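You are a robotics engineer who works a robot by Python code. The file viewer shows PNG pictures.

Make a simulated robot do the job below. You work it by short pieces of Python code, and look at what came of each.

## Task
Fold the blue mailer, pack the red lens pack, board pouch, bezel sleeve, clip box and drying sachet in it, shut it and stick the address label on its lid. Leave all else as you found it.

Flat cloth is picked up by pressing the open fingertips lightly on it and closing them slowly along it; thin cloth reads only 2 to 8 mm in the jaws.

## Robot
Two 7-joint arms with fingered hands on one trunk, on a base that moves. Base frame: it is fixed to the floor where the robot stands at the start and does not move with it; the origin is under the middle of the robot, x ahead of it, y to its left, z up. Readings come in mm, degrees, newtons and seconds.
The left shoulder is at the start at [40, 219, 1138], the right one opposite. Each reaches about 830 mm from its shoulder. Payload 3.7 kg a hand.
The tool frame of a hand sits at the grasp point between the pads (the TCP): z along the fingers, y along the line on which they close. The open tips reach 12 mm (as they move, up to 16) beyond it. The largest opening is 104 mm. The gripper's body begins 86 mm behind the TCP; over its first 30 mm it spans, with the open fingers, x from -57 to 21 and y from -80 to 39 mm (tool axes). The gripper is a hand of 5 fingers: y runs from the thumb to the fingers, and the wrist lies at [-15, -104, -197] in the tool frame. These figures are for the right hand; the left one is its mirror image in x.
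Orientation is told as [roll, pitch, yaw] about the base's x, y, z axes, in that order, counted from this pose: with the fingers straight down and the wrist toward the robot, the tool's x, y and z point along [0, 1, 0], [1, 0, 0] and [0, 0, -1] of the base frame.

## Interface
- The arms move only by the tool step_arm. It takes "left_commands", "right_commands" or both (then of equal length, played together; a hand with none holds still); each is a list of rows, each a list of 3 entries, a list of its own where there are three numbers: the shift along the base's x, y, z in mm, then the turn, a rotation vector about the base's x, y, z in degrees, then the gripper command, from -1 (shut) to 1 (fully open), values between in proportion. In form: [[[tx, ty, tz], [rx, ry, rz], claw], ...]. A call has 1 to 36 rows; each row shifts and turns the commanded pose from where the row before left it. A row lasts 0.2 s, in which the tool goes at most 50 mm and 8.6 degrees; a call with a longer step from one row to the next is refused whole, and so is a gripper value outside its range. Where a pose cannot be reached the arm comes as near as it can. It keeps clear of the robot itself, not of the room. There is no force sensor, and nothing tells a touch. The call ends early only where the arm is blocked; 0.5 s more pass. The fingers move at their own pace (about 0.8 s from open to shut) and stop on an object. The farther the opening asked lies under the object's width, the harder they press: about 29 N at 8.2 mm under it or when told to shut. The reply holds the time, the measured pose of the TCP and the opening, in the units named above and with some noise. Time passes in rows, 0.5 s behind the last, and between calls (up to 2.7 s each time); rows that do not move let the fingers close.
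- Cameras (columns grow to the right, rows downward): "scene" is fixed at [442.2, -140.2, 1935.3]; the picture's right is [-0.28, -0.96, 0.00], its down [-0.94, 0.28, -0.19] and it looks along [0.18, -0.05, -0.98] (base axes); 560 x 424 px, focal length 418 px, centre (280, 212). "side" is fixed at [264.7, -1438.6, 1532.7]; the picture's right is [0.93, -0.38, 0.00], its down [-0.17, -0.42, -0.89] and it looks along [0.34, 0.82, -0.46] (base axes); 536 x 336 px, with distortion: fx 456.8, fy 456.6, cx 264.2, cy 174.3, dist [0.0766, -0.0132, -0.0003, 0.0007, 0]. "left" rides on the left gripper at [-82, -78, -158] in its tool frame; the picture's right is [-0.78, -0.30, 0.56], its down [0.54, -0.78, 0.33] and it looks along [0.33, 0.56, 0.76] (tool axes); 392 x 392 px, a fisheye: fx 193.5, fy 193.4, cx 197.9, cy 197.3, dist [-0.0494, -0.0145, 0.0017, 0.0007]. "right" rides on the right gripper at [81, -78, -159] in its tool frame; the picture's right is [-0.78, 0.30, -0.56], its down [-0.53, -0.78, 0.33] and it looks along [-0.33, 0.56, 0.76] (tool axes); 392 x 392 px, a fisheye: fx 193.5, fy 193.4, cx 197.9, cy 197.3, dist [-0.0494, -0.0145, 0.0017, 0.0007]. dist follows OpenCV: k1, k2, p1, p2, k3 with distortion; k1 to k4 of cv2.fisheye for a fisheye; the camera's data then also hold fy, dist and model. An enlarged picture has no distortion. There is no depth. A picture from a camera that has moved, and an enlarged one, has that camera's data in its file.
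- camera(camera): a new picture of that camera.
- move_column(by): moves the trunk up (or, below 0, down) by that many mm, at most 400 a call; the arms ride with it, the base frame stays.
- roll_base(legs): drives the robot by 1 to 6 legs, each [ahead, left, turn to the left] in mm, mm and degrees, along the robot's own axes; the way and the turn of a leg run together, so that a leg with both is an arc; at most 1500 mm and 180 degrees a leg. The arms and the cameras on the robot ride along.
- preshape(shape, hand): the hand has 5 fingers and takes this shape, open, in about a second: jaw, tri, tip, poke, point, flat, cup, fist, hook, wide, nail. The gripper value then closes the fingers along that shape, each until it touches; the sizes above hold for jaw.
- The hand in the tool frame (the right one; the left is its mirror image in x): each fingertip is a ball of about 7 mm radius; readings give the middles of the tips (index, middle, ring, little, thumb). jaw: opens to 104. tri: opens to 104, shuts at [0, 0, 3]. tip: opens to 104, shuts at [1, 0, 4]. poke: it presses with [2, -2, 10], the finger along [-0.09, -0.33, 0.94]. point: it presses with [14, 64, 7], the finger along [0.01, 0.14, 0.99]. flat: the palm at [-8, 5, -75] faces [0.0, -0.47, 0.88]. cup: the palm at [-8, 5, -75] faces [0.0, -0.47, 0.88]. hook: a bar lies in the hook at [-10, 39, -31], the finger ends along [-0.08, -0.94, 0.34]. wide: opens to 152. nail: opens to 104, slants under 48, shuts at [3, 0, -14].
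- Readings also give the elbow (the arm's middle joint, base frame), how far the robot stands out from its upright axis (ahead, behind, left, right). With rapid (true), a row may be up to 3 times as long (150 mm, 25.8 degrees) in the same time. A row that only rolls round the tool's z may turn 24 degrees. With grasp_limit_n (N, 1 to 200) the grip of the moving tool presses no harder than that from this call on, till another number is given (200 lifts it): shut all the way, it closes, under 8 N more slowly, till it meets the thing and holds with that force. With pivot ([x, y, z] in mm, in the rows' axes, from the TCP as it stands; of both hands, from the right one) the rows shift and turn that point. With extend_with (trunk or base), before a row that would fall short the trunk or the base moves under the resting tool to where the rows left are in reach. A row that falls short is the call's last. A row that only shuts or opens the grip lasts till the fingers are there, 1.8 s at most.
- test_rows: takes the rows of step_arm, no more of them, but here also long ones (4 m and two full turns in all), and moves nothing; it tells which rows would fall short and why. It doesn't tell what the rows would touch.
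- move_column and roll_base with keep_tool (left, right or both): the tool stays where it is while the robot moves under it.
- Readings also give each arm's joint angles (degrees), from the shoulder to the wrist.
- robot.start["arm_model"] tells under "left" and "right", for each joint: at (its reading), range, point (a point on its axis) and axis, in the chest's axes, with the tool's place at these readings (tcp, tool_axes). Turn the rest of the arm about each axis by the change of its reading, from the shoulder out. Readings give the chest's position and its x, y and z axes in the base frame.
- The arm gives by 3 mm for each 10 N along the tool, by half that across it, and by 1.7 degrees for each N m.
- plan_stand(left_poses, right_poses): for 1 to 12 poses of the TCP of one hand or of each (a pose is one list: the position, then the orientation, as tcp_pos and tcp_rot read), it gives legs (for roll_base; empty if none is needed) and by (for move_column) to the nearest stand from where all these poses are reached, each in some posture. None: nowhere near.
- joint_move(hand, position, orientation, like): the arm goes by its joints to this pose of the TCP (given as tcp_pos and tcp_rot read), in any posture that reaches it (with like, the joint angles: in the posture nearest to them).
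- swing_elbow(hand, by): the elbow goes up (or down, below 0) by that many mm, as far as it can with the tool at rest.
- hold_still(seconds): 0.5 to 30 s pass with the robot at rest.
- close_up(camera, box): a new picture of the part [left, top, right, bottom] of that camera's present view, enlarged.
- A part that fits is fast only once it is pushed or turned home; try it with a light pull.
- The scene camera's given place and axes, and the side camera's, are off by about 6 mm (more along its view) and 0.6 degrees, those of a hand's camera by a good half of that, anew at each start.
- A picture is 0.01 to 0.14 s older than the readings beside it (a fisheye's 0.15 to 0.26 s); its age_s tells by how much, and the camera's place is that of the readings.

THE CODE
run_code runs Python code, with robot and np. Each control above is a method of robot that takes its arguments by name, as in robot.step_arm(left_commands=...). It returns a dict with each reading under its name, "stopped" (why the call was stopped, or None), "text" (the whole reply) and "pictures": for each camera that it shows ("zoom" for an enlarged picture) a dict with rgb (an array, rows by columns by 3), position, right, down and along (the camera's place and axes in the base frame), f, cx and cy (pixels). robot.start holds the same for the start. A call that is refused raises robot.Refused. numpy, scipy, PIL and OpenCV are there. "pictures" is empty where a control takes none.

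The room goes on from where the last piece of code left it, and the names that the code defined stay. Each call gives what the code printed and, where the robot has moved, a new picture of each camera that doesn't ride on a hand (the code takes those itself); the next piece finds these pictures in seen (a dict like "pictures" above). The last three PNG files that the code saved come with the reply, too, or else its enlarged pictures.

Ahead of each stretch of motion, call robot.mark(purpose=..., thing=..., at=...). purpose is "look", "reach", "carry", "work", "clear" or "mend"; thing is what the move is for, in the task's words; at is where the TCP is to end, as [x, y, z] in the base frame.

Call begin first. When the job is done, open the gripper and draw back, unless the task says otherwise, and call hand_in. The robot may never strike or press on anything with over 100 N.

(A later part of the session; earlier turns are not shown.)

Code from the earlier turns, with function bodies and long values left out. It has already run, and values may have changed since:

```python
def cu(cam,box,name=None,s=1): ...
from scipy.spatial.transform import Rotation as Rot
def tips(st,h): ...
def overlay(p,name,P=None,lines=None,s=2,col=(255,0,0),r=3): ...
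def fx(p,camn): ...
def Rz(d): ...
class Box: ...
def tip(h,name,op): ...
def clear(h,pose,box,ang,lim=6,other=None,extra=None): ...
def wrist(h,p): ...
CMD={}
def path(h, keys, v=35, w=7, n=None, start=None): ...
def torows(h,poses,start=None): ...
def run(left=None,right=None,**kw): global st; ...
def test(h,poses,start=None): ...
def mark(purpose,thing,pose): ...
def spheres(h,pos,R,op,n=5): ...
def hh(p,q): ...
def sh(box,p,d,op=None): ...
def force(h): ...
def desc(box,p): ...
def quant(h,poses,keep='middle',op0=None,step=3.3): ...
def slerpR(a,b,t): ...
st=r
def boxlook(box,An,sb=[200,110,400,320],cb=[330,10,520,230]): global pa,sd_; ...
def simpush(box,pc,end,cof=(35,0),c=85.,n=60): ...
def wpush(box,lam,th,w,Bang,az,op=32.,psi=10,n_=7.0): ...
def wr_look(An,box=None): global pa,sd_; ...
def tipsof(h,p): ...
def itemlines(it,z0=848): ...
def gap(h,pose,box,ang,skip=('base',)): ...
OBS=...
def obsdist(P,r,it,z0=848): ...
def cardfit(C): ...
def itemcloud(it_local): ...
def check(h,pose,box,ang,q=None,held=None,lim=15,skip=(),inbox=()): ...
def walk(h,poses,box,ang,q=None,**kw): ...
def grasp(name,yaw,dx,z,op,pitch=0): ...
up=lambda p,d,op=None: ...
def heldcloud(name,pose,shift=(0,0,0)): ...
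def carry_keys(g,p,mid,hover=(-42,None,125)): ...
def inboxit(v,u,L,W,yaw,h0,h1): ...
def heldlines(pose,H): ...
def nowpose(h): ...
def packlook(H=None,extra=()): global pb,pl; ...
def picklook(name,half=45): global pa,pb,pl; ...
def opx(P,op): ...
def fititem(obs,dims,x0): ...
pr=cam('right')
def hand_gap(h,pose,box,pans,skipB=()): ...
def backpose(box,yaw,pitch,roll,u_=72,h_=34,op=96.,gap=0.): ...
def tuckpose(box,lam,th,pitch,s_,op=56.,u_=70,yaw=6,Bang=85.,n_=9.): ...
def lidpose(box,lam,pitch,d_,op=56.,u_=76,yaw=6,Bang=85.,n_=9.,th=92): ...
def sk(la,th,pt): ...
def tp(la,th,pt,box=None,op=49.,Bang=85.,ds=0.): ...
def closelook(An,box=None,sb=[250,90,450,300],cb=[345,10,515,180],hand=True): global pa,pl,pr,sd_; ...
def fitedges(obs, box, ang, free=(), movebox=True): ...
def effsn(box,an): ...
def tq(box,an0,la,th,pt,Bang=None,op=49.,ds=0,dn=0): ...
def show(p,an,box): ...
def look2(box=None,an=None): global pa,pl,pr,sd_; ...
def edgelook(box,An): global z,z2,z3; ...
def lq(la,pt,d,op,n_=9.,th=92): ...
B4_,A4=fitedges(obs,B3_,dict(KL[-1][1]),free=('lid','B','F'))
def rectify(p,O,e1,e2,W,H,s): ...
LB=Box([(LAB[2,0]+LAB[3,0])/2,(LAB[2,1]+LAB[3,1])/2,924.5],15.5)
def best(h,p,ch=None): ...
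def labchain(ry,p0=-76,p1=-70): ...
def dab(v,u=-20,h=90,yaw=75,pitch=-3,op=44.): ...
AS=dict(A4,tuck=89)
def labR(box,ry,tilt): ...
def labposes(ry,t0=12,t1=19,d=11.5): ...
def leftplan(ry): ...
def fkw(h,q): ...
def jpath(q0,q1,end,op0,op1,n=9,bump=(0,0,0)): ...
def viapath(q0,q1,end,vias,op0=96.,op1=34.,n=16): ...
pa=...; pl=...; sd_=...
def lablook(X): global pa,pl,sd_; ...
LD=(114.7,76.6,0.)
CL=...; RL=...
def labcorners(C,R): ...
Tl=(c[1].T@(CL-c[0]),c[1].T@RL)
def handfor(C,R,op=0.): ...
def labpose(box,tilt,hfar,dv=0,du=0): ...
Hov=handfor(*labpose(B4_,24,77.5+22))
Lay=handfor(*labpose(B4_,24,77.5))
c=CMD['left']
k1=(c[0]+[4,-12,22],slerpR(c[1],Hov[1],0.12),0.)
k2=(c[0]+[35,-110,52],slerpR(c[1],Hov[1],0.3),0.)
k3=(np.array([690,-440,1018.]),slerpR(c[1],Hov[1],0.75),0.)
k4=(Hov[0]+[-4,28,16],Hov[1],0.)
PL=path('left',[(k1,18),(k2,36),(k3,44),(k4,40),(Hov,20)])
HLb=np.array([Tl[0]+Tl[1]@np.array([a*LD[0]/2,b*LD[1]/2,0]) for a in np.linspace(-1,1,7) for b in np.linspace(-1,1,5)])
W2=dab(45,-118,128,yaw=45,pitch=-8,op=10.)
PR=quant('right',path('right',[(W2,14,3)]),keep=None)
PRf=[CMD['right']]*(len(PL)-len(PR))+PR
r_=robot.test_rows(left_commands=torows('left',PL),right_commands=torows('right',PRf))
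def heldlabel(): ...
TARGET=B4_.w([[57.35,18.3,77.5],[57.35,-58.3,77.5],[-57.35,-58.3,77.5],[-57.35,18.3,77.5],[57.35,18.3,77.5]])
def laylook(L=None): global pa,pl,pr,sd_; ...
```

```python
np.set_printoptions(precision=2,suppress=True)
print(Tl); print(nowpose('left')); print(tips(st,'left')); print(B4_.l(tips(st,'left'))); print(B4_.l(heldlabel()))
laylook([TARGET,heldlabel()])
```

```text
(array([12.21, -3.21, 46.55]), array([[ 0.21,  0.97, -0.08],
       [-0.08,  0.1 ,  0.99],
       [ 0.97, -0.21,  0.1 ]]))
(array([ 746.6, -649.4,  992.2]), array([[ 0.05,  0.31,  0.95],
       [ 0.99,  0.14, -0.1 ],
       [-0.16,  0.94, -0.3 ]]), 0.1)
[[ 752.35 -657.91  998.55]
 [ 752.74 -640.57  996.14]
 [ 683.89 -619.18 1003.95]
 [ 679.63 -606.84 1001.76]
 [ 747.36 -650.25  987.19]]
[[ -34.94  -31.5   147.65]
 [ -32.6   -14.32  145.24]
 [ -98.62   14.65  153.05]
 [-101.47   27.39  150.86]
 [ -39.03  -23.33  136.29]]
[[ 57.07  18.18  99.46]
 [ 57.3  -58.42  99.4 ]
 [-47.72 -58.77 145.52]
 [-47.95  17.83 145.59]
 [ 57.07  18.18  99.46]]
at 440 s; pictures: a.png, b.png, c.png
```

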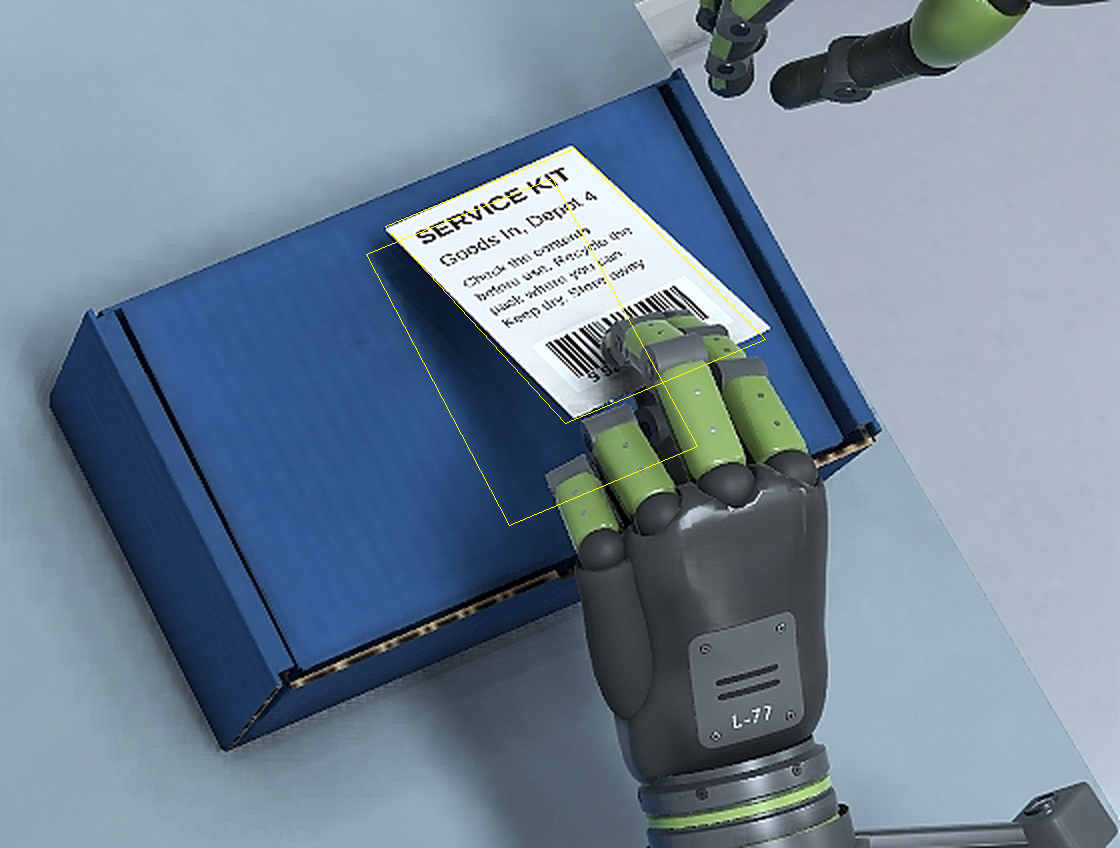

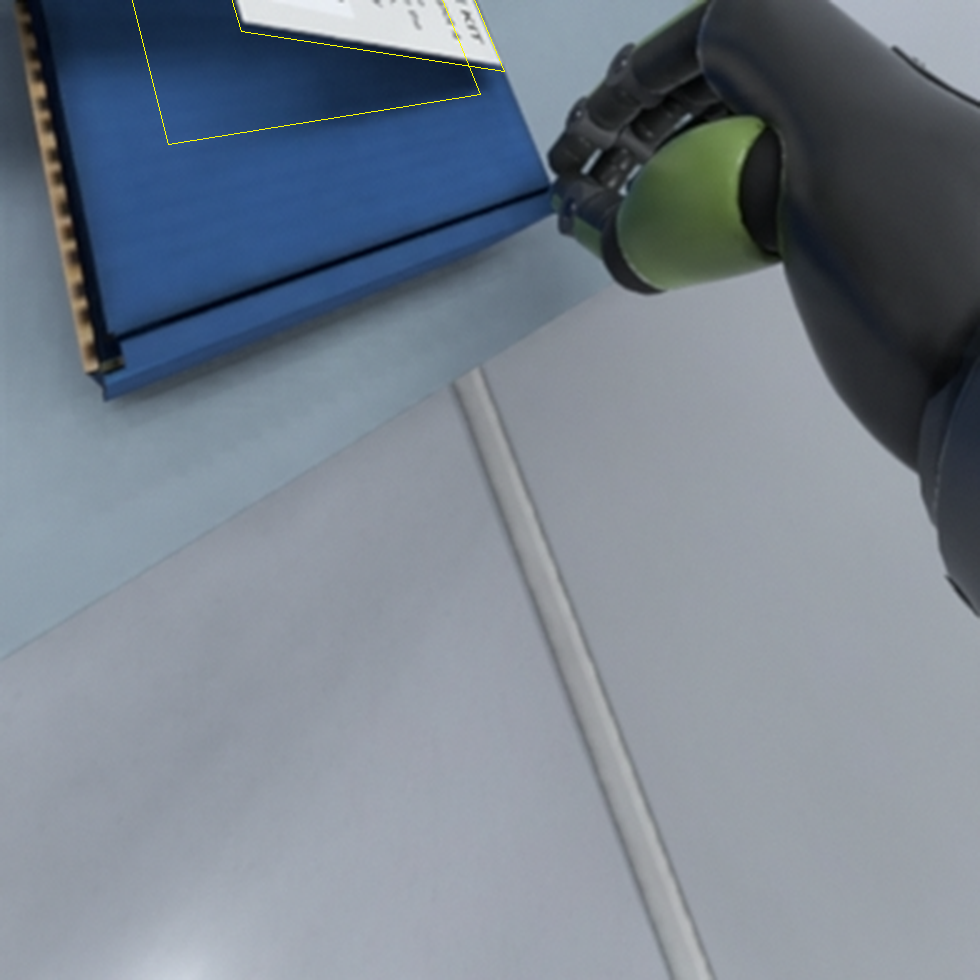

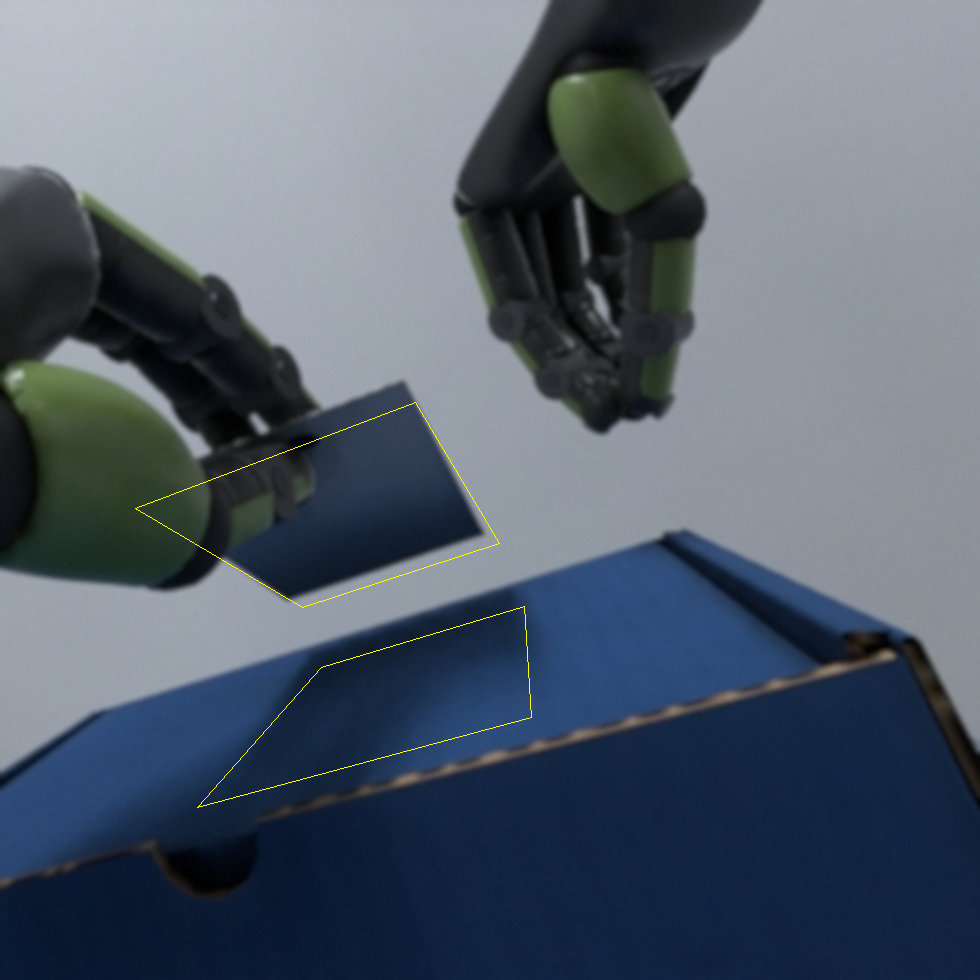

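```python
def laypose(tilt,extra=0,hfar=77.5):
    C,R=labpose(B4_,tilt,hfar); pin=C+R@(Tl[1].T@(-Tl[0]))
    Rh=Rz(B4_.yaw)@Rot.from_euler('y',24+extra,degrees=True).as_matrix()@Tl[1].T
    return (pin,Rh,0.)
for t in (24,18,14,12,10,8):
    for ex in (0,4,8):
        p=laypose(t,ex); print(t,ex,B4_.l(p[0]),wrist('left',p),clear('left',p,B4_,AS,lim=22))
```

```text
24 0 [-39.32 -21.96 119.86] [ 528.34 -628.44  930.1 ] []
24 4 [-39.32 -21.96 119.86] [ 526.04 -628.7   945.19] []
24 8 [-39.32 -21.96 119.86] [ 524.8  -628.84  960.4 ] []
18 0 [-43.22 -21.96 109.52] [ 524.47 -628.87  919.76] ['F:thumb 13', 'lid:thumb 16', 'tuck:thumb 17']
18 4 [-43.22 -21.96 109.52] [ 522.17 -629.13  934.85] ['F:thumb 16', 'lid:thumb 18', 'tuck:thumb 19']
18 8 [-43.22 -21.96 109.52] [ 520.92 -629.27  950.07] ['F:thumb 18', 'lid:thumbN 18', 'tuck:thumb 21']
14 0 [-45.21 -21.96 102.43] [ 522.49 -629.1   912.67] ['F:thumb 6', 'lid:thumb 9', 'tuck:thumb 10', 'table:wrist 17']
14 4 [-45.21 -21.96 102.43] [ 520.2  -629.36  927.76] ['F:thumb 8', 'lid:thumb 11', 'tuck:thumb 11']
14 8 [-45.21 -21.96 102.43] [ 518.95 -629.5   942.97] ['F:thumb 11', 'lid:thumbN 11', 'tuck:thumb 13']
12 0 [-46.01 -21.96  98.83] [ 521.69 -629.19  909.07] ['F:thumb 2', 'lid:thumb 6', 'tuck:thumb 6', 'table:wrist 13']
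12 4 [-46.01 -21.96  98.83] [ 519.39 -629.45  924.16] ['F:thumb 5', 'lid:thumb 7', 'tuck:thumb 8']
12 8 [-46.01 -21.96  98.83] [ 518.15 -629.59  939.38] ['F:thumb 7', 'lid:thumbN 7', 'tuck:thumb 10']
10 0 [-46.7  -21.96  95.21] [ 521.01 -629.26  905.45] ['F:thumb -1', 'lid:thumb 2', 'tuck:thumb 2', 'table:wrist 10', 'frame:wrist 19']
10 4 [-46.7  -21.96  95.21] [ 518.72 -629.52  920.54] ['F:thumb 1', 'lid:thumb 3', 'tuck:thumb 4']
10 8 [-46.7  -21.96  95.21] [ 517.47 -629.66  935.76] ['F:thumb 3', 'lid:thumbN 3', 'tuck:thumb 6']
8 0 [-47.25 -21.96  91.57] [ 520.46 -629.33  901.81] ['F:thumb -4', 'lid:thumb -1', 'tuck:thumb -1', 'table:wrist 6', 'frame:wrist 17']
8 4 [-47.25 -21.96  91.57] [ 518.16 -629.58  916.9 ] ['F:thumb -2', 'lid:thumb -0', 'tuck:thumb 1', 'table:wrist 21']
8 8 [-47.25 -21.96  91.57] [ 516.92 -629.73  932.12] ['F:thumb -0', 'lid:thumbN -0', 'tuck:thumb 3']
at 440 s; pictures: none, as the robot has not moved
```

```python
def labgap(h,p,C,R):
    N,P,r=spheres(h,*p); L=(P-C)@R; out={}
    inside=(abs(L[:,0])<LD[0]/2)&(abs(L[:,1])<LD[1]/2)
    Pl=B4_.l(P)
    for n in np.unique(N):
        m=(N==n); g=np.where(inside,L[:,2]-r,Pl[:,2]-77.5-r); i=np.where(m)[0][g[m].argmin()]
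        if g[i]<12: out[str(n)]=(round(g[i],1),'lab' if inside[i] else 'lid',Pl[i,:2].round(0).tolist())
    return out
C12,R12=labpose(B4_,12,77.5)
L12=laypose(12,4)
for yaw in (45,55):
  for pit in (-8,-3,3):
    p=dab(46,-22,94,yaw,pit,10.); print(yaw,pit,labgap('right',p,C12,R12),clear('right',p,B4_,AS,lim=0,other=L12))
```

```text
45 -8 {'index': (np.float64(5.3), 'lab', [51.0, -9.0]), 'indexN': (np.float64(3.2), 'lab', [51.0, -5.0]), 'middle': (np.float64(6.9), 'lid', [63.0, -21.0]), 'middleN': (np.float64(4.2), 'lid', [66.0, -22.0]), 'ring': (np.float64(10.9), 'lid', [74.0, -32.0]), 'ringN': (np.float64(8.4), 'lid', [78.0, -32.0]), 'thumb': (np.float64(-0.6), 'lab', [37.0, -31.0]), 'thumbN': (np.float64(-3.1), 'lab', [33.0, -30.0])} []
45 -3 {'index': (np.float64(4.2), 'lab', [50.0, -9.0]), 'indexN': (np.float64(1.7), 'lab', [50.0, -5.0]), 'middle': (np.float64(5.8), 'lid', [62.0, -21.0]), 'middleN': (np.float64(3.0), 'lid', [65.0, -22.0]), 'ring': (np.float64(9.8), 'lid', [74.0, -32.0]), 'ringN': (np.float64(7.1), 'lid', [78.0, -33.0]), 'thumb': (np.float64(0.4), 'lab', [37.0, -31.0]), 'thumbN': (np.float64(-1.9), 'lab', [33.0, -31.0])} []
45 3 {'index': (np.float64(2.9), 'lab', [50.0, -9.0]), 'indexN': (np.float64(0.1), 'lab', [49.0, -6.0]), 'middle': (np.float64(4.6), 'lid', [62.0, -21.0]), 'middleN': (np.float64(1.7), 'lid', [64.0, -23.0]), 'ring': (np.float64(8.5), 'lid', [74.0, -32.0]), 'ringN': (np.float64(5.6), 'lid', [77.0, -34.0]), 'thumb': (np.float64(1.7), 'lab', [37.0, -31.0]), 'thumbN': (np.float64(-0.4), 'lab', [32.0, -32.0])} []
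55 -8 {'index': (np.float64(4.8), 'lab', [48.0, -8.0]), 'indexN': (np.float64(2.5), 'lab', [48.0, -4.0]), 'middle': (np.float64(6.9), 'lid', [62.0, -18.0]), 'middleN': (np.float64(4.2), 'lid', [66.0, -18.0]), 'ring': (np.float64(10.9), 'lid', [76.0, -27.0]), 'ringN': (np.float64(8.4), 'lid', [79.0, -27.0]), 'thumb': (np.float64(-0.3), 'lab', [39.0, -32.0]), 'thumbN': (np.float64(-2.7), 'lab', [35.0, -32.0])} []
55 -3 {'index': (np.float64(3.7), 'lab', [48.0, -9.0]), 'indexN': (np.float64(1.1), 'lab', [47.0, -5.0]), 'middle': (np.float64(5.8), 'lid', [62.0, -18.0]), 'middleN': (np.float64(3.0), 'lid', [65.0, -19.0]), 'ring': (np.float64(9.8), 'lid', [76.0, -27.0]), 'ringN': (np.float64(7.1), 'lid', [79.0, -27.0]), 'thumb': (np.float64(0.8), 'lab', [39.0, -32.0]), 'thumbN': (np.float64(-1.6), 'lab', [34.0, -33.0])} []
55 3 {'index': (np.float64(2.4), 'lab', [48.0, -9.0]), 'indexN': (np.float64(-0.5), 'lab', [46.0, -6.0]), 'middle': (np.float64(4.6), 'lid', [62.0, -19.0]), 'middleN': (np.float64(1.7), 'lid', [64.0, -20.0]), 'ring': (np.float64(8.5), 'lid', [76.0, -27.0]), 'ringN': (np.float64(5.6), 'lid', [78.0, -28.0]), 'thumb': (np.float64(2.1), 'lab', [39.0, -33.0]), 'thumbN': (np.float64(-0.0), 'lab', [34.0, -34.0])} []
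at 440 s; pictures: none, as the robot has not moved
```

```python
PL=path('left',[(laypose(24,0),9,3),(laypose(20,1.5),5,3),(laypose(16,3),4,3),(laypose(12,4),3,3)])
print(len(PL)); test('left',PL)
PinUp=dab(46,-22,104,52,1,10.)
Pin=dab(46,-22,92,52,1,10.)
PR=path('right',[(dab(46,-60,122,50,-3,10.),16,3),(PinUp,10,3)])
print(len(PR)); test('right',PR+[Pin,up(Pin,-8)])
print(labgap('right',Pin,C12,R12))
for p in PR: print(B4_.l(p[0]),labgap('right',p,*labpose(B4_,24,99.4)),clear('right',p,B4_,AS,lim=8,other=PL[0]))
```

```text
9
every row is in reach
left fingertips at the last pose, as now bent (base frame): [[745.0, -658.0, 957.0], [745.0, -641.0, 955.0], [678.0, -619.0, 967.0], [674.0, -607.0, 965.0], [739.0, -651.0, 946.0]]
8
every row is in reach
right fingertips at the last pose, as now bent (base frame): [[832.0, -627.0, 932.0], [847.0, -635.0, 932.0], [860.0, -644.0, 936.0], [876.0, -649.0, 948.0], [825.0, -650.0, 933.0]]
{'index': (np.float64(1.0), 'lab', [49.0, -9.0]), 'indexN': (np.float64(-1.7), 'lab', [47.0, -6.0]), 'middle': (np.float64(3.0), 'lid', [62.0, -19.0]), 'middleN': (np.float64(0.1), 'lid', [65.0, -21.0]), 'ring': (np.float64(6.9), 'lid', [75.0, -29.0]), 'ringN': (np.float64(4.1), 'lid', [78.0, -29.0]), 'thumb': (np.float64(-0.5), 'lab', [38.0, -32.0]), 'thumbN': (np.float64(-2.6), 'lab', [33.0, -33.0])}
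[ 45.37 -99.88 127.16] {} []
[ 45.69 -83.34 125.63] {} []
[ 45.91 -68.84 123.61] {'index': (np.float64(8.7), 'lab', [49.0, -56.0]), 'indexN': (np.float64(6.7), 'lab', [49.0, -52.0])} []
[ 46.02 -56.78 121.3 ] {'index': (np.float64(6.3), 'lab', [49.0, -44.0]), 'indexN': (np.float64(4.2), 'lab', [48.0, -40.0]), 'middle': (np.float64(11.6), 'lab', [62.0, -55.0]), 'middleN': (np.float64(8.9), 'lab', [61.0, -52.0])} []
[ 46.09 -46.04 118.17] {'index': (np.float64(3.2), 'lab', [49.0, -33.0]), 'indexN': (np.float64(1.0), 'lab', [48.0, -29.0]), 'middle': (np.float64(8.5), 'lab', [62.0, -44.0]), 'thumb': (np.float64(-1.7), 'lab', [38.0, -56.0]), 'thumbN': (np.float64(-4.3), 'lab', [34.0, -57.0])} []
[ 46.12 -36.43 114.13] {'index': (np.float64(-0.7), 'lab', [49.0, -23.0]), 'indexN': (np.float64(-3.0), 'lab', [48.0, -20.0]), 'thumb': (np.float64(-5.2), 'lab', [38.0, -46.0]), 'thumbN': (np.float64(-7.8), 'lab', [34.0, -47.0])} []
[ 46.1  -28.29 109.35] {'index': (np.float64(-5.3), 'lab', [49.0, -15.0]), 'indexN': (np.float64(-7.7), 'lab', [48.0, -12.0]), 'thumb': (np.float64(-9.3), 'lab', [38.0, -38.0]), 'thumbN': (np.float64(-11.9), 'lab', [33.0, -40.0])} []
[ 46. -22. 104.] {'index': (np.float64(-10.4), 'lab', [49.0, -9.0]), 'indexN': (np.float64(-12.8), 'lab', [47.0, -6.0]), 'thumb': (np.float64(-14.1), 'lab', [38.0, -32.0]), 'thumbN': (np.float64(-16.7), 'lab', [33.0, -33.0])} []
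at 440 s; pictures: scene, side
```

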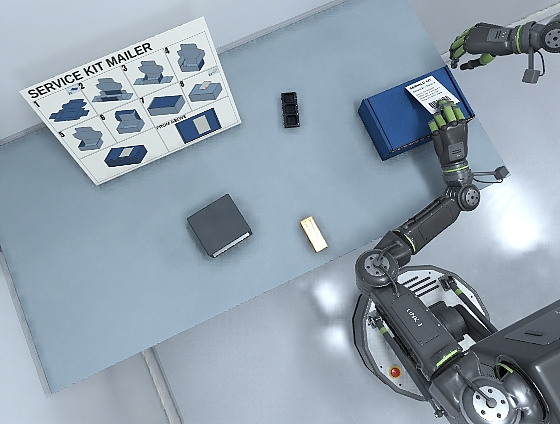

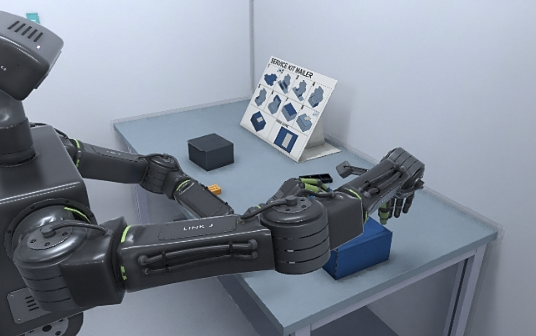

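```python
z=cu('scene',[140,70,245,160]); 
from PIL import Image
Image.fromarray(z['rgb']).resize((z['rgb'].shape[1]*2,z['rgb'].shape[0]*2),Image.LANCZOS).rotate(-20,expand=True,resample=Image.BICUBIC).save('a.png')
```

```text
at 440 s; pictures: a.png
```

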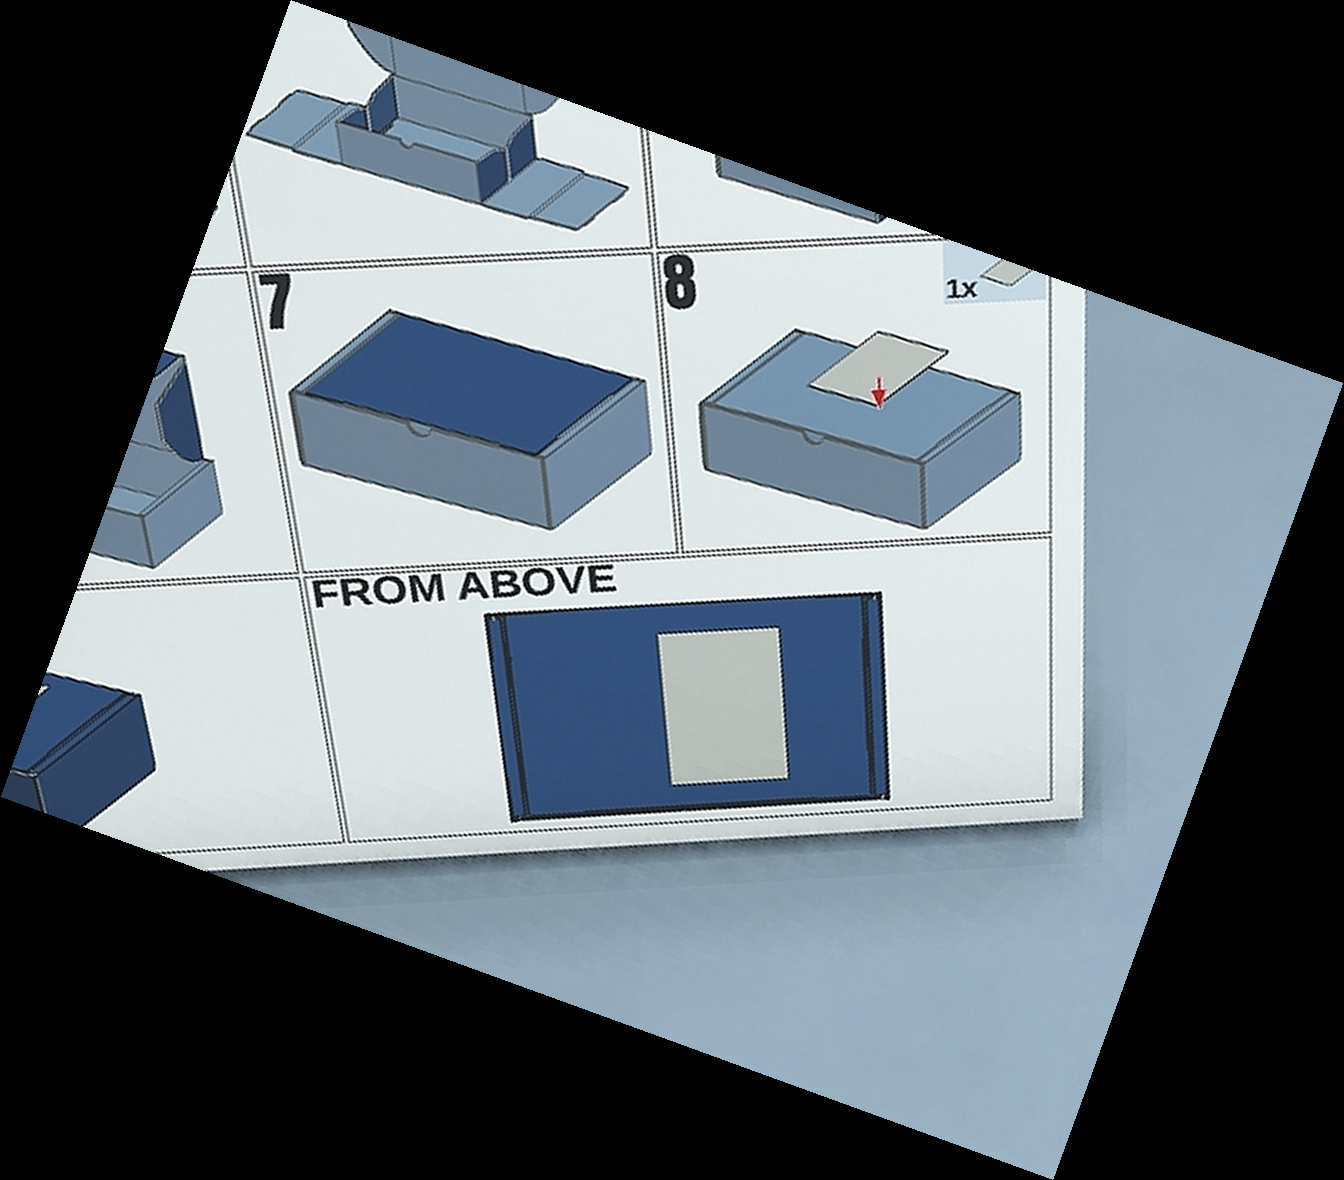

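```python
mark('carry','address label',PL[-1])
run(left=PL,right=[CMD['right']]*4+PR)
print(force('left'),force('right'))
laylook([TARGET,labcorners(C12,R12)])
```

```text
clock 443.4 rows 12
left tcp [738.9, -649.7, 949.4] off [-1.4 -0.  -0.3] rot off 0.2 open 0.1 q [60, 8, -92, 85, 132, 74, -67]
right tcp [832.0, -641.0, 956.3] off [ 0.3 -1.6  1.4] rot off 0.1 open 9.8 q [94, 10, -100, 29, 121, -59, -37]
left joints allow a turn about the tool's z of: [190.0, -80.0]
right joints allow a turn about the tool's z of: [100.0, 0.0]
[-5.62 -0.59 -3.62] [  1.9  -10.77   4.74]
at 443 s; pictures: scene, side, a.png, b.png, c.png
```

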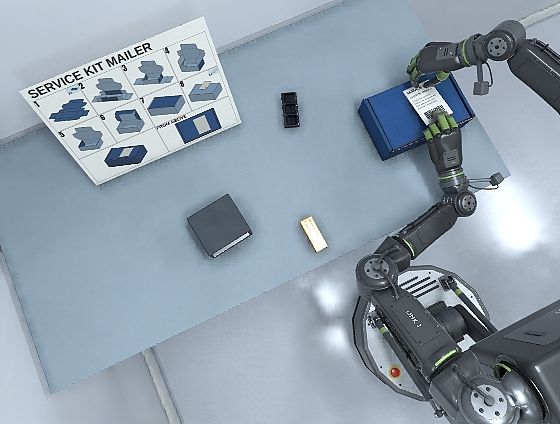

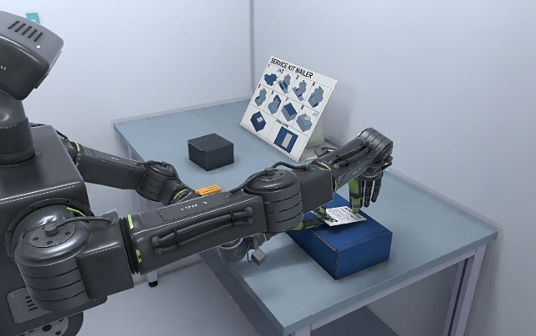

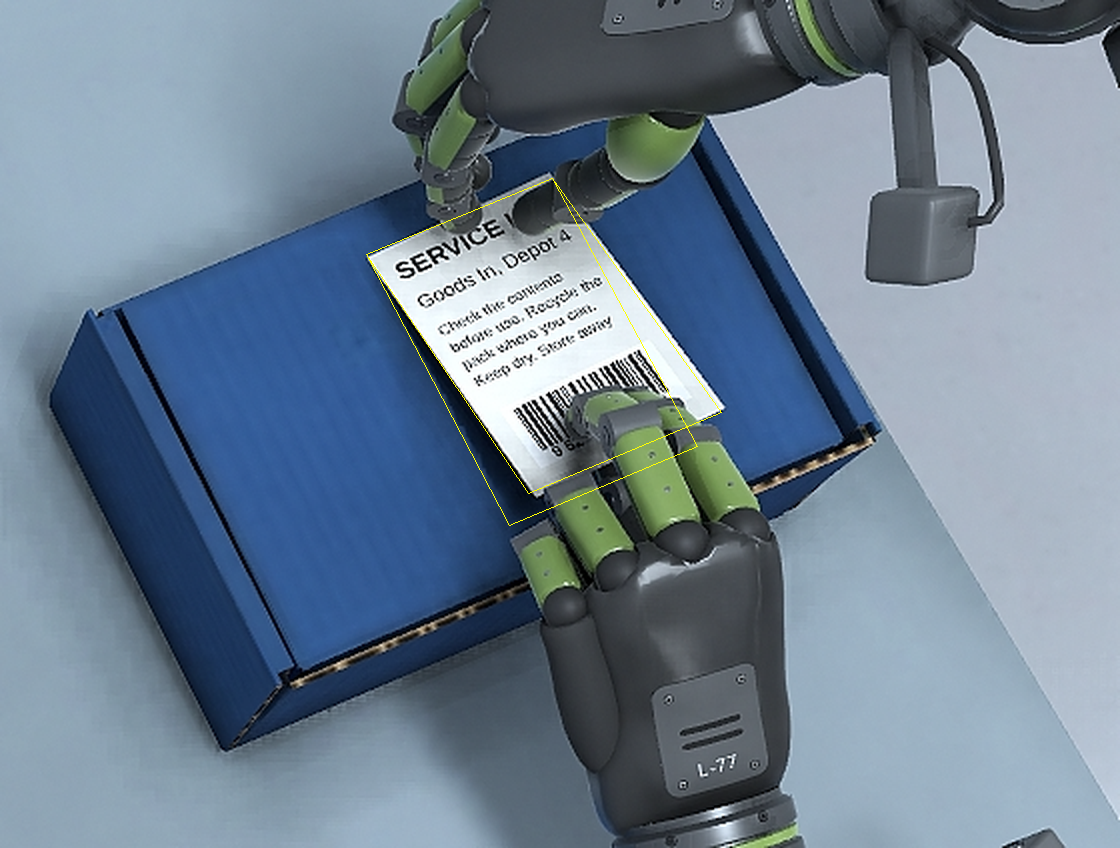

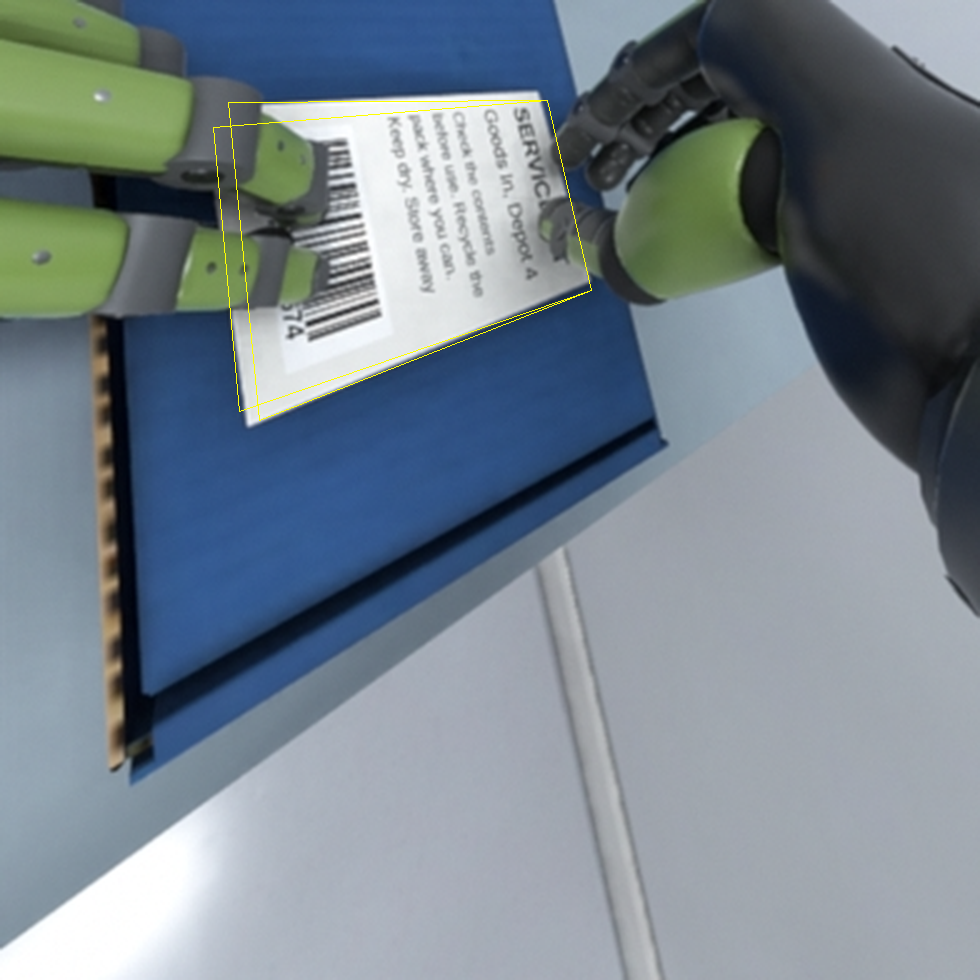

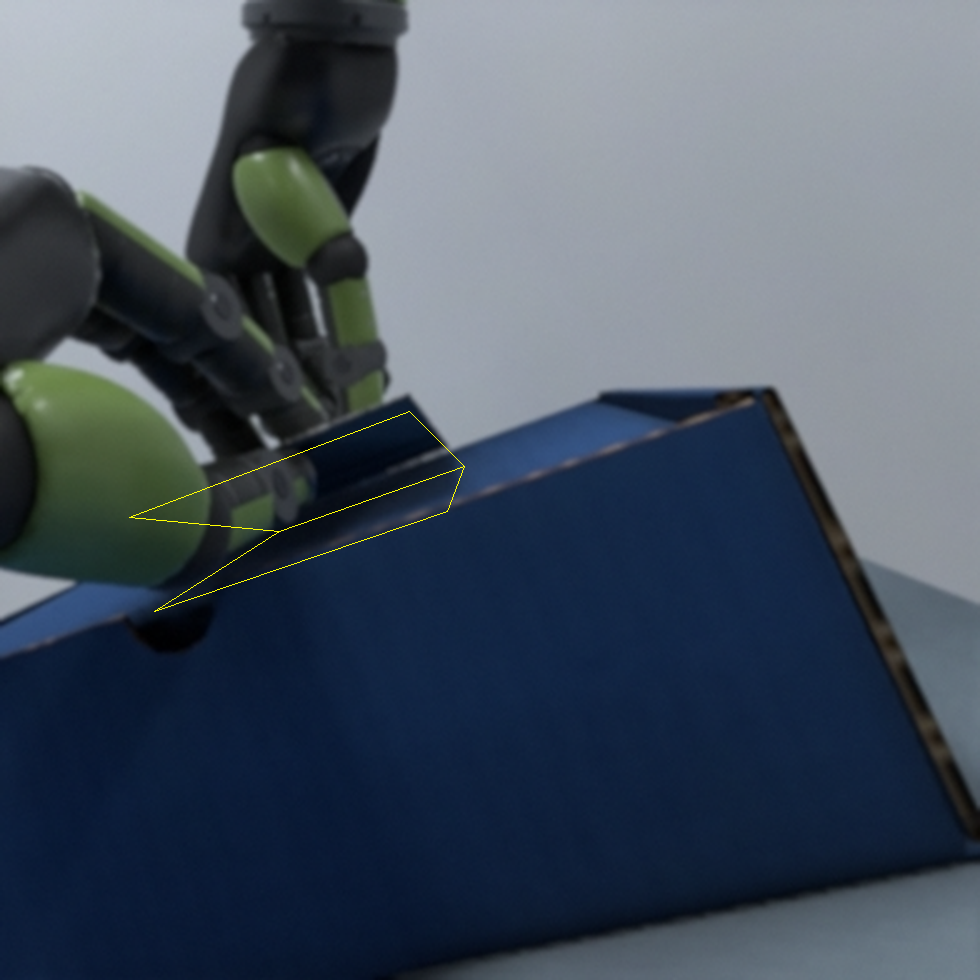

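```python
Pin=dab(45,-21,91.5,50,0,10.)
P=path('right',[(Pin,5,2)])
mark('work','address label',Pin)
run(right=P)
print(B4_.l(tips(st,'right')))
laylook([TARGET,labcorners(C12,R12)])
pb=cu('side',[300,175,400,250]); overlay(pb,'c.png',lines=[TARGET],s=2)
```

```text
clock 444.5 rows 3
left tcp [738.8, -649.7, 948.9] off [-1.5 -0.  -0.8] rot off 0.2 open 0.1 q [60, 8, -92, 85, 132, 74, -66]
right tcp [829.4, -639.2, 946.9] off [-1.2 -0.7  4.5] rot off 0.4 open 10.0 q [94, 13, -101, 35, 120, -55, -32]
right joints allow a turn about the tool's z of: [100.0, -10.0]
[[ 45.81  -8.5   91.88]
 [ 59.78 -20.02  92.22]
 [ 72.07 -29.36  97.07]
 [ 86.36 -38.21 107.23]
 [ 35.01 -30.79  93.14]]
at 444 s; pictures: scene, side, a.png, b.png, c.png
```

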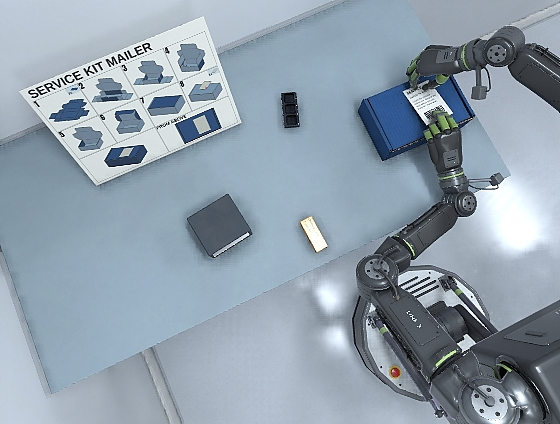

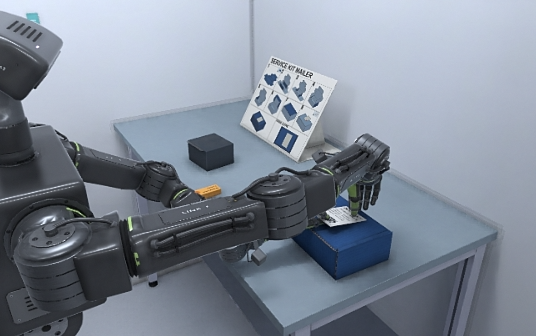

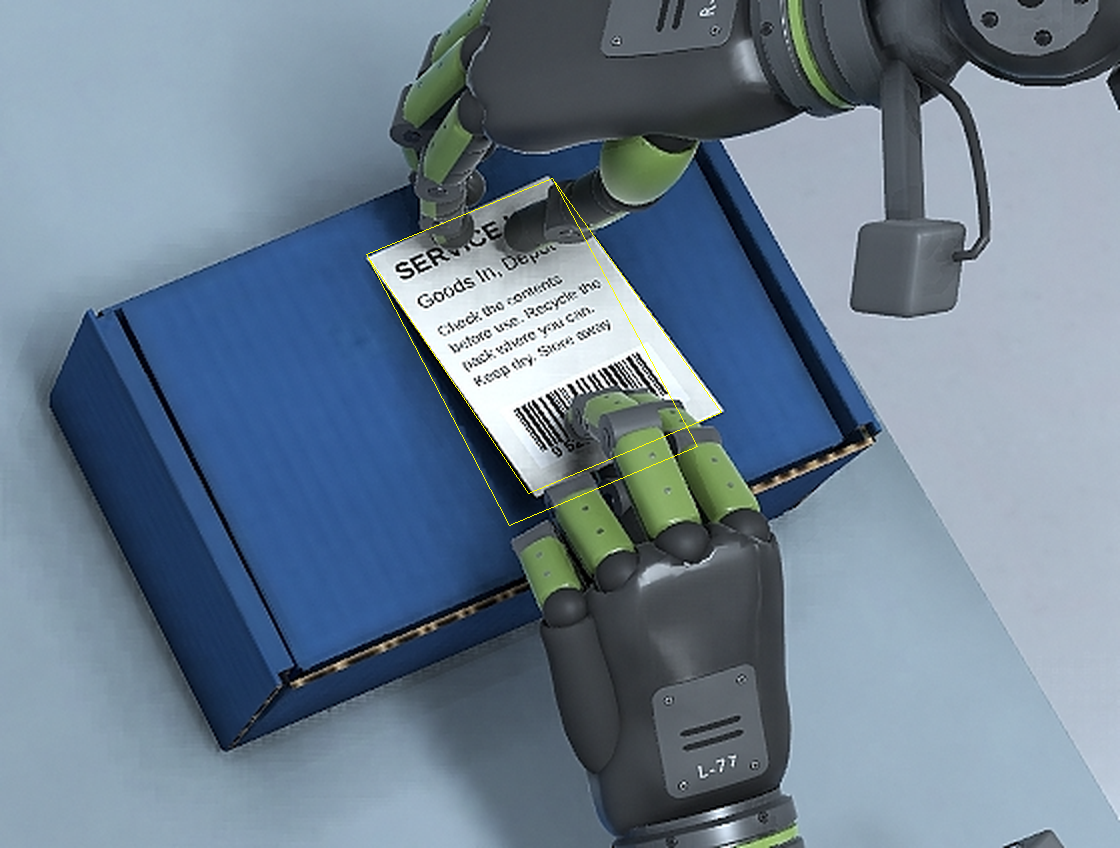

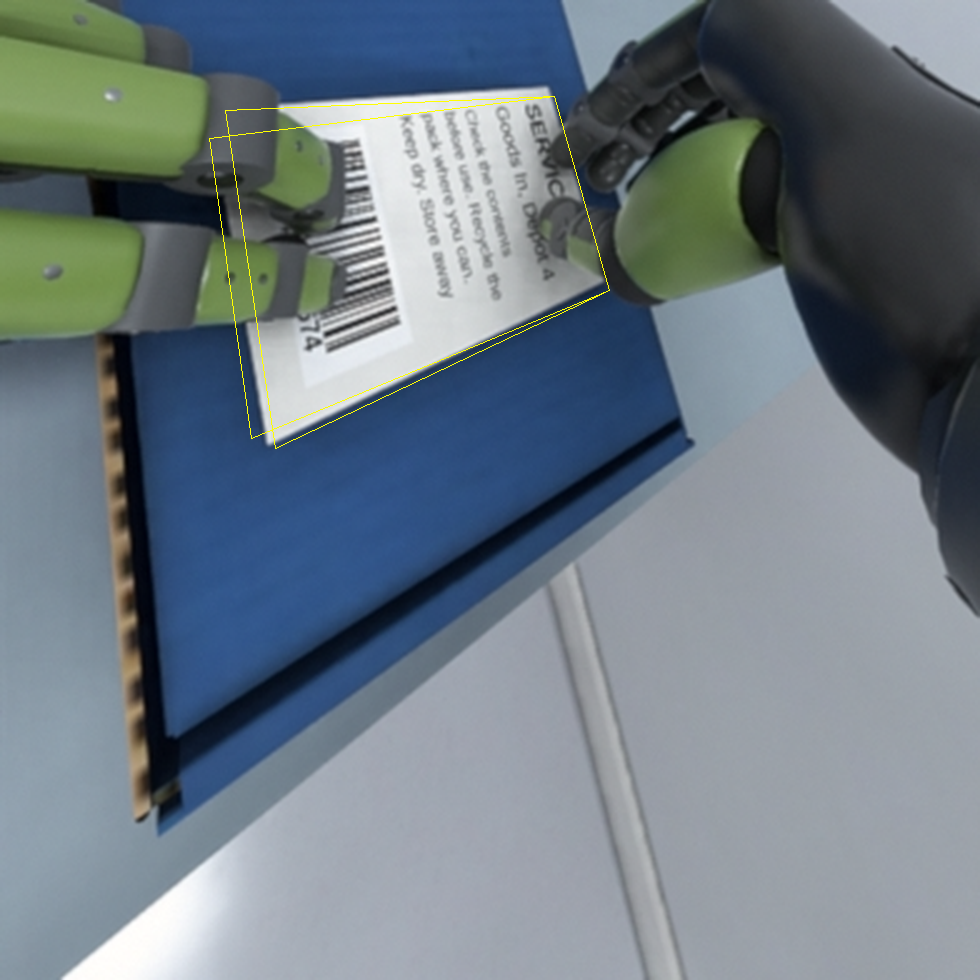

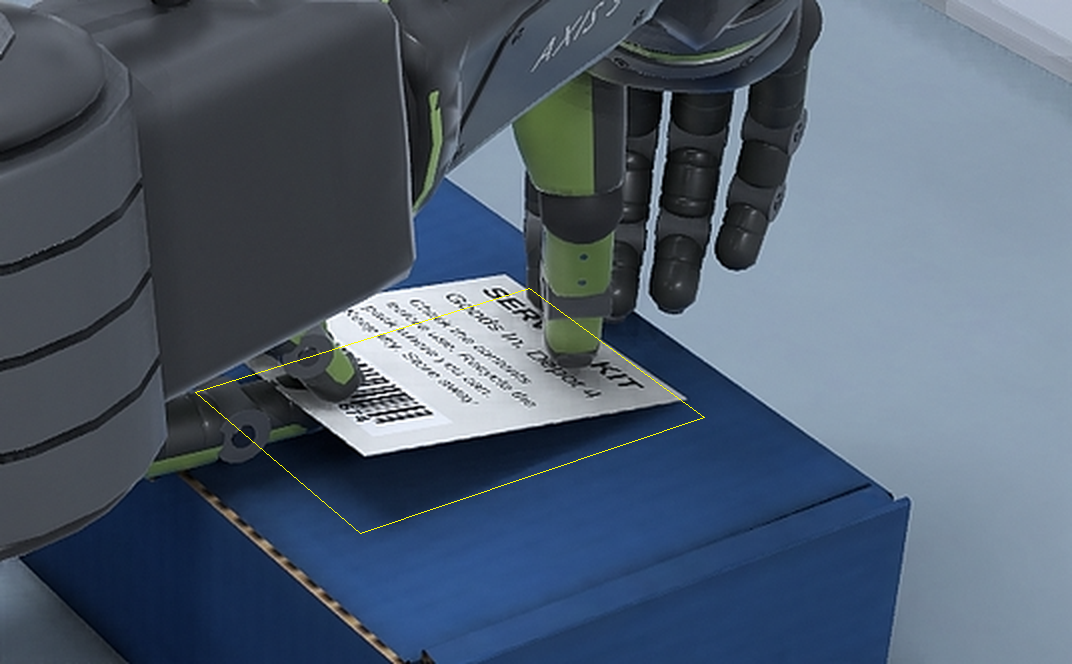

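```python
c=CMD['left']; op=14.
d=c[1]@(tip('left','thumb',0.)-tip('left','thumb',op)); print(d)
O1=(c[0]+d+[0,0,-1.5],c[1],op)
O2=sh(B4_,O1,(-26,0,0)); O3=sh(B4_,O1,(-50,0,4))
PL=[(0.5*(c[0]+O1[0]),c[1],7.),O1]+path('left',[(O2,6.5,3),(O3,12,3)],start=O1)
for p in PL: print(B4_.l(p[0]),clear('left',p,B4_,AS,lim=14,other=CMD['right']))
PR=[CMD['right']]*3+[up(CMD['right'],-x) for x in (0.5,1.5,3,4,4.5)]
print(len(PL),len(PR)); test('left',PL)
```

```text
[2.7  0.96 6.19]
[-44.62 -21.64 101.18] ['F:thumb 5', 'lid:thumbN 6', 'tuck:thumb 8']
[-43.22 -21.31 103.53] ['F:thumb 6', 'lid:thumbN 5', 'tuck:thumb 8']
[-46.62 -21.31 103.53] ['F:thumb 5', 'lid:thumbN 5', 'tuck:thumb 8']
[-51.52 -21.31 103.53] ['F:thumb 4', 'lid:thumbN 5', 'tuck:thumb 7']
[-57.58 -21.31 103.53] ['F:thumb 4', 'lid:thumbN 6', 'tuck:thumb 7']
[-64.48 -21.31 103.53] ['F:thumb 4', 'lid:thumbN 6', 'tuck:thumb 7']
[-72.07 -21.31 103.67] ['F:thumb 3', 'lid:thumbN 6', 'tuck:thumb 6']
[-81.85 -21.31 105.22] ['F:thumbN 5', 'lid:thumbN 8', 'tuck:thumbN 8']
[-93.22 -21.31 107.53] ['F:thumbN 11']
9 8
every row is in reach
left fingertips at the last pose, as now bent (base frame): [[697.0, -663.0, 964.0], [698.0, -645.0, 963.0], [631.0, -624.0, 976.0], [627.0, -612.0, 973.0], [693.0, -656.0, 953.0]]
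at 444 s; pictures: scene, side
```

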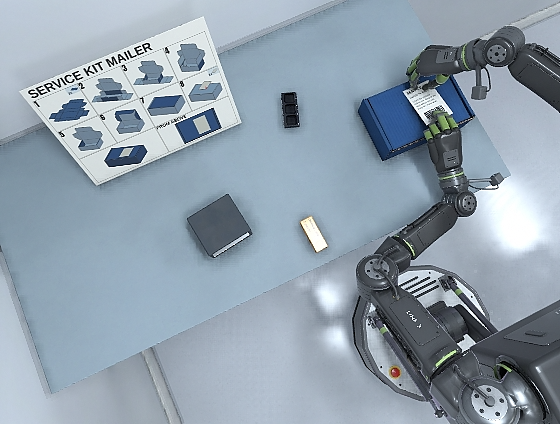

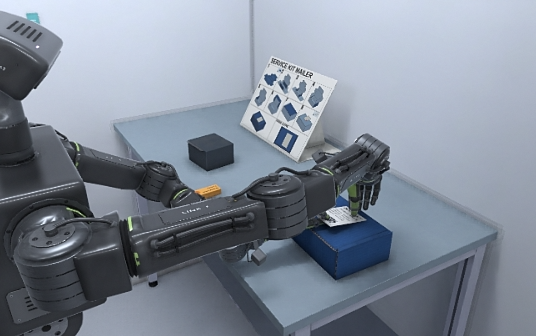

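```python
O1=(c[0]+d+[0,0,-0.5],c[1],op)
O2=sh(B4_,O1,(-25,0,0.5)); O3=sh(B4_,O1,(-52,0,8))
PL=[(0.5*(c[0]+O1[0]),c[1],7.),O1]+path('left',[(O2,6.5,3),(O3,12,3)],start=O1)
PR=[CMD['right']]*3+[up(CMD['right'],-x) for x in (0.3,1.0,2.2,3.5,4)]
mark('clear','address label',O3)
run(left=PL,right=PR)
print(B4_.l(tips(st,'right')))
laylook([TARGET])
pb=cu('side',[300,175,400,250]); overlay(pb,'c.png',lines=[TARGET],s=2)
```

```text
clock 447.5 rows 9
left tcp [690.0, -655.2, 964.4] off [-1.3 -0.7  1. ] rot off 0.2 open 15.4 q [59, 10, -93, 97, 132, 81, -73]
right tcp [829.6, -639.2, 942.9] off [-1.  -0.7  4.5] rot off 0.4 open 10.3 q [94, 13, -101, 36, 119, -54, -32]
left joints allow a turn about the tool's z of: [140.0, -80.0]
right joints allow a turn about the tool's z of: [100.0, -10.0]
[[ 45.98  -8.52  87.88]
 [ 60.9  -18.44  87.99]
 [ 72.28 -29.33  93.  ]
 [ 86.62 -38.16 103.12]
 [ 35.22 -30.83  89.16]]
at 448 s; pictures: scene, side, a.png, b.png, c.png
```

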